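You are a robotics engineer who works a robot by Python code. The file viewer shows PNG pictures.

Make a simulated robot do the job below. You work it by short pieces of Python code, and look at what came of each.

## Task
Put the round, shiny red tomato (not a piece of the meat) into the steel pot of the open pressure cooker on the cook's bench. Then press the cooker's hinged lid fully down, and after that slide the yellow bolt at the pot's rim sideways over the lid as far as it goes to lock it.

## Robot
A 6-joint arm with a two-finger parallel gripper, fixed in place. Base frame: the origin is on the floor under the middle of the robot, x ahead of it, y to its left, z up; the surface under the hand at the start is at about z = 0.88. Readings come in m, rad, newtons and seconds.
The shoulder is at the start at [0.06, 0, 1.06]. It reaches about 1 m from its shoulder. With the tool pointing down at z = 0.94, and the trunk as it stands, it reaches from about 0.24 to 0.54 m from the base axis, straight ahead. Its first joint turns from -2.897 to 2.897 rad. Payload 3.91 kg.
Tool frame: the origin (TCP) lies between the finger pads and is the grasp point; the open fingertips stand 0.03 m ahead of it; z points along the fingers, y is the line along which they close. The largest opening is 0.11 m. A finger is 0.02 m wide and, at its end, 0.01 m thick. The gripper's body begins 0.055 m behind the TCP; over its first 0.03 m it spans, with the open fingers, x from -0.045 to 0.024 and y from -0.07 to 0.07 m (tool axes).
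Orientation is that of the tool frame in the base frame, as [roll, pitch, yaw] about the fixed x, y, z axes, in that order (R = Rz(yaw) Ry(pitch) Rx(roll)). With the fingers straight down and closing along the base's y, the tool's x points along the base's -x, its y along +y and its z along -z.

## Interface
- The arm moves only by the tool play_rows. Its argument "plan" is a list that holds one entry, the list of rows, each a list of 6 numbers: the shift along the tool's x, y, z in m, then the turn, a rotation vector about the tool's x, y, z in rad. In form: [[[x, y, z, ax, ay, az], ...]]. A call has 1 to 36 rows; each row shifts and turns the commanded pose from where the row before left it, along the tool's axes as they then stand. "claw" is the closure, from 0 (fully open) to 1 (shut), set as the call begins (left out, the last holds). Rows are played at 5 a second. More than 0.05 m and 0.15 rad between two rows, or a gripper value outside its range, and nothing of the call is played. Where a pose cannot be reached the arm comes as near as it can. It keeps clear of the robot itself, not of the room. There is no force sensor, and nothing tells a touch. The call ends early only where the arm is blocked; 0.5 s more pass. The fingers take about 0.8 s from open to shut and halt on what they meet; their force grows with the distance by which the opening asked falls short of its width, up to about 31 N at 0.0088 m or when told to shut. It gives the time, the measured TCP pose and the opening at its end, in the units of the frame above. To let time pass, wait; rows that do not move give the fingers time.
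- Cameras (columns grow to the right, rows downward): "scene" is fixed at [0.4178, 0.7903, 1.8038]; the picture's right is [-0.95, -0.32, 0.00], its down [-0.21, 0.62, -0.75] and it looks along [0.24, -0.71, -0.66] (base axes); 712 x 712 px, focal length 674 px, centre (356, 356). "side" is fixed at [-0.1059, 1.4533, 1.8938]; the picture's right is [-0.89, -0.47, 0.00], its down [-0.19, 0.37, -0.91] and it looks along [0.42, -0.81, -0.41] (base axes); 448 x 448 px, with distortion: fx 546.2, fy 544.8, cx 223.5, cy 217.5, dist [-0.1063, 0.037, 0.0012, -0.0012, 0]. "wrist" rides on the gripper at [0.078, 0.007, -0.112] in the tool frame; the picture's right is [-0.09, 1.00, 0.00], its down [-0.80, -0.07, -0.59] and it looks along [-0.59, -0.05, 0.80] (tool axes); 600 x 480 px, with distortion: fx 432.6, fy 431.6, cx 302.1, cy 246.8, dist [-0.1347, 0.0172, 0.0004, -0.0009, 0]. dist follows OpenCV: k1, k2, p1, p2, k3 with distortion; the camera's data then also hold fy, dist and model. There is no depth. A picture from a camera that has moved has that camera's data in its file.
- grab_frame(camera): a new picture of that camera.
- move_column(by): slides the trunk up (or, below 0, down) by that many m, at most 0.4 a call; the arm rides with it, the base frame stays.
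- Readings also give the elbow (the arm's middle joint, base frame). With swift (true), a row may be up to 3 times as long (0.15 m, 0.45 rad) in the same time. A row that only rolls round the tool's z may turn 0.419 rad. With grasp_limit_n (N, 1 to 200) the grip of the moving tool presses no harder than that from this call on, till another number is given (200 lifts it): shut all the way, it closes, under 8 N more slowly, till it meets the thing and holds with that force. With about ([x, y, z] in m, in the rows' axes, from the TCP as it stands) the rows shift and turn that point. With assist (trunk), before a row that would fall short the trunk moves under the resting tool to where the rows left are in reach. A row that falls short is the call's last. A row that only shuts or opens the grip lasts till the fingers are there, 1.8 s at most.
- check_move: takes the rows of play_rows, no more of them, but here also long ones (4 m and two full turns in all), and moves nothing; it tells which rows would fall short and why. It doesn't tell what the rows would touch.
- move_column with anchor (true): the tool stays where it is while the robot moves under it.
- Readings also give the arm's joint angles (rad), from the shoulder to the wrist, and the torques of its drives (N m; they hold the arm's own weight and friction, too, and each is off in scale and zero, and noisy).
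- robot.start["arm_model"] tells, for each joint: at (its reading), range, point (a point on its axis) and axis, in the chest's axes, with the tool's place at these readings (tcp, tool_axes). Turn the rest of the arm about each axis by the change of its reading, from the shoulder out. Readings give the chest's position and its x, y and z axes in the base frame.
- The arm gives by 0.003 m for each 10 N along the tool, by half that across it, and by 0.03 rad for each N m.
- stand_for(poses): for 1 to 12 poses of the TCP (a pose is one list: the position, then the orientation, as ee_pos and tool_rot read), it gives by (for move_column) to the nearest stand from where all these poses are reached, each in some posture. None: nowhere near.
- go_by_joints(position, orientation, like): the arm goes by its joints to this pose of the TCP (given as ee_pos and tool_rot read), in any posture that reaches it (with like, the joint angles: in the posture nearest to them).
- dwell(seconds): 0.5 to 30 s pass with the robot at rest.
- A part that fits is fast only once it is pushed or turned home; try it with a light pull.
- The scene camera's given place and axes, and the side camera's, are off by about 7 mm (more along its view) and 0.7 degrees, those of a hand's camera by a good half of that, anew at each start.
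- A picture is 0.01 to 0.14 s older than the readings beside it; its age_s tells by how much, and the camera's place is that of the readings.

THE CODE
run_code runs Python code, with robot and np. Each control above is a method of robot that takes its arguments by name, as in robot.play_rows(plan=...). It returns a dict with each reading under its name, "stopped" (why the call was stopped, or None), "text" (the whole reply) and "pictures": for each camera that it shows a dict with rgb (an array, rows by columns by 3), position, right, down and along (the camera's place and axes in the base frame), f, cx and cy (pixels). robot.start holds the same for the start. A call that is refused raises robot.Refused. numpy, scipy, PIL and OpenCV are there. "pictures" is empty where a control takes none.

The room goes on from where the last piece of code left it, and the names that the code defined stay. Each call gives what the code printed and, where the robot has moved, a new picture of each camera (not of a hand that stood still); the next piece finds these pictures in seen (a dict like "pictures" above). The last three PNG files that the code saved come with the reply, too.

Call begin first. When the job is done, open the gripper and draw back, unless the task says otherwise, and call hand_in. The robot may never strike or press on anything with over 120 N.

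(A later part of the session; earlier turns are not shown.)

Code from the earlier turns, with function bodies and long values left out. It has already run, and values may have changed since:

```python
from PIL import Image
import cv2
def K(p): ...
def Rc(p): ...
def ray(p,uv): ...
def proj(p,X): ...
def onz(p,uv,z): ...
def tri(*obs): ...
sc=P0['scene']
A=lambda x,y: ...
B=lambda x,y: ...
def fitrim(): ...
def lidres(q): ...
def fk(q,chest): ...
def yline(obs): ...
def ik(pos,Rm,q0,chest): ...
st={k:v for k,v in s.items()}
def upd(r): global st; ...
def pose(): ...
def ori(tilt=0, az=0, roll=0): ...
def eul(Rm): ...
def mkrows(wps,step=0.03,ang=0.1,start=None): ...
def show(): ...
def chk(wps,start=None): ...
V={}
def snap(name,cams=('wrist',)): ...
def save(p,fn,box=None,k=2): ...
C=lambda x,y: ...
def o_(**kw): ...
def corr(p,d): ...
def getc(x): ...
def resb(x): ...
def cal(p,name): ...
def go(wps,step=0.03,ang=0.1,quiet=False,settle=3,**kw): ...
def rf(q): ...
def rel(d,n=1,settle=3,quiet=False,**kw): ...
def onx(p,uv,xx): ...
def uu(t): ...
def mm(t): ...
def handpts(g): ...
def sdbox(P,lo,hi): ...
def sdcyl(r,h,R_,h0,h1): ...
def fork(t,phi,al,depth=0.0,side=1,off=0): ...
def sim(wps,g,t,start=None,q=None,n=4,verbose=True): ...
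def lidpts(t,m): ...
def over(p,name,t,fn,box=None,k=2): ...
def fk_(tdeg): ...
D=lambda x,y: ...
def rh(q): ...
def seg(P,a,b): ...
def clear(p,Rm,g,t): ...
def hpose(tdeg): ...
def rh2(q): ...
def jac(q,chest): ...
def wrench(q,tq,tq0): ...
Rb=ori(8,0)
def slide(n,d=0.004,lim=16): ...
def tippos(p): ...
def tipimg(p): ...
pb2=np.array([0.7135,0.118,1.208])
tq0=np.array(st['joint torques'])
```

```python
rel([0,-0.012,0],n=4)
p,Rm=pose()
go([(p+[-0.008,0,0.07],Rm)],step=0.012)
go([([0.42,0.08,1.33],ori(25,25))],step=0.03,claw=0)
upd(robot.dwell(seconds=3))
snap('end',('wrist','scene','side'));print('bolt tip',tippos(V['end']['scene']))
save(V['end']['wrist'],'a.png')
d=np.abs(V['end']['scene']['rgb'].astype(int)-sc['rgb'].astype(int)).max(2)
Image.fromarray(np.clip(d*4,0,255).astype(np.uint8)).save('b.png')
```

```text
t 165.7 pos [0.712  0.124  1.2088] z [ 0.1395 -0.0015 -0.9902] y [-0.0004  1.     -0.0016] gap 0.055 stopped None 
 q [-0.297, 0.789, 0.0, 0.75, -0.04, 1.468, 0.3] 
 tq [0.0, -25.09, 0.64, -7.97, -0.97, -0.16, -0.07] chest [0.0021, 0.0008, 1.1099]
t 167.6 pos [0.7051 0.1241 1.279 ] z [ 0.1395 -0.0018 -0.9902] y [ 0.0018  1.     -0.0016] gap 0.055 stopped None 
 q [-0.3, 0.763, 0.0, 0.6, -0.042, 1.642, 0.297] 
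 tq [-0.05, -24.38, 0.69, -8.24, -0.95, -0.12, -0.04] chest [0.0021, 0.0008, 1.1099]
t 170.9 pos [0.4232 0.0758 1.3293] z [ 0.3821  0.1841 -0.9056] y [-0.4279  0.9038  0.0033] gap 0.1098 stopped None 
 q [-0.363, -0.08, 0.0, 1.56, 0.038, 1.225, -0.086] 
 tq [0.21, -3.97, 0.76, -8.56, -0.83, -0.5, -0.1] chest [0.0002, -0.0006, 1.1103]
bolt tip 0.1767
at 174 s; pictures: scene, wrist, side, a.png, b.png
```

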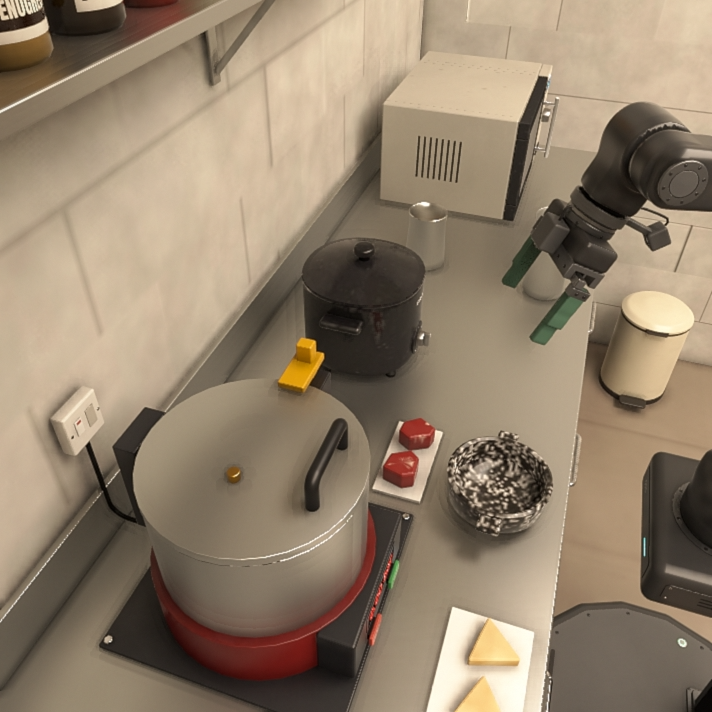

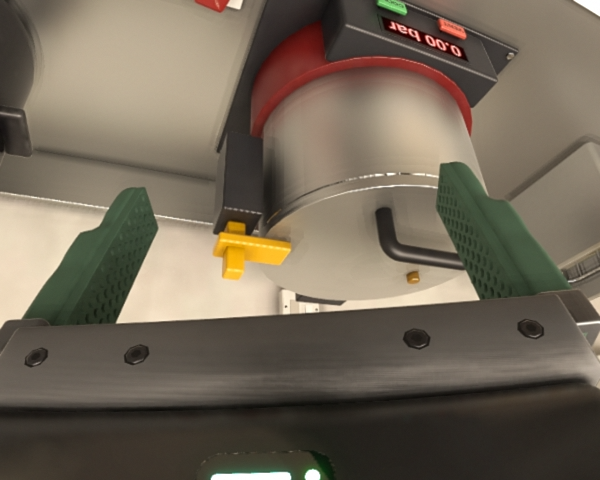

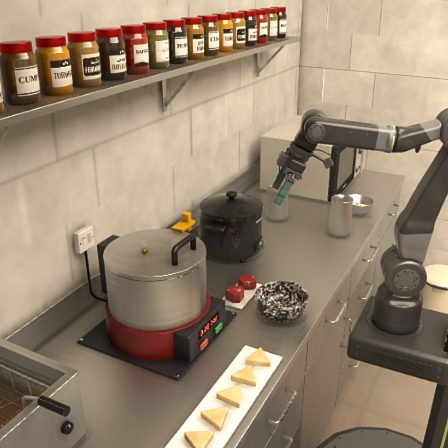

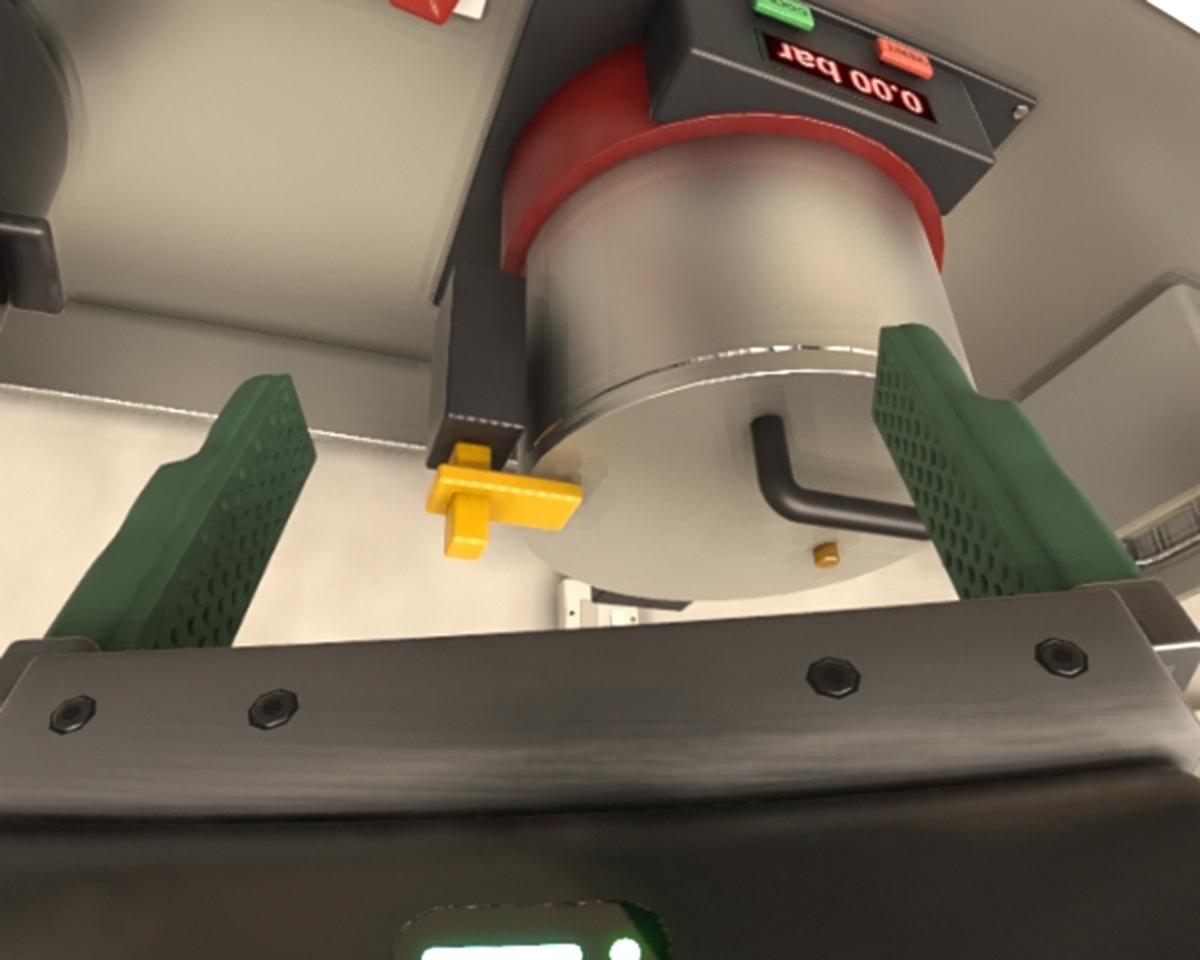

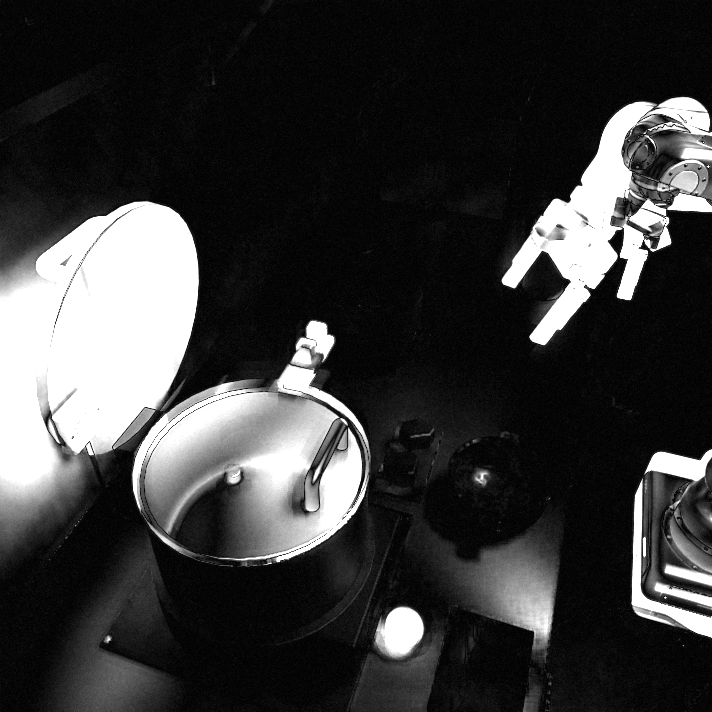

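Request:
hand_in()

```text
Handed in.
```

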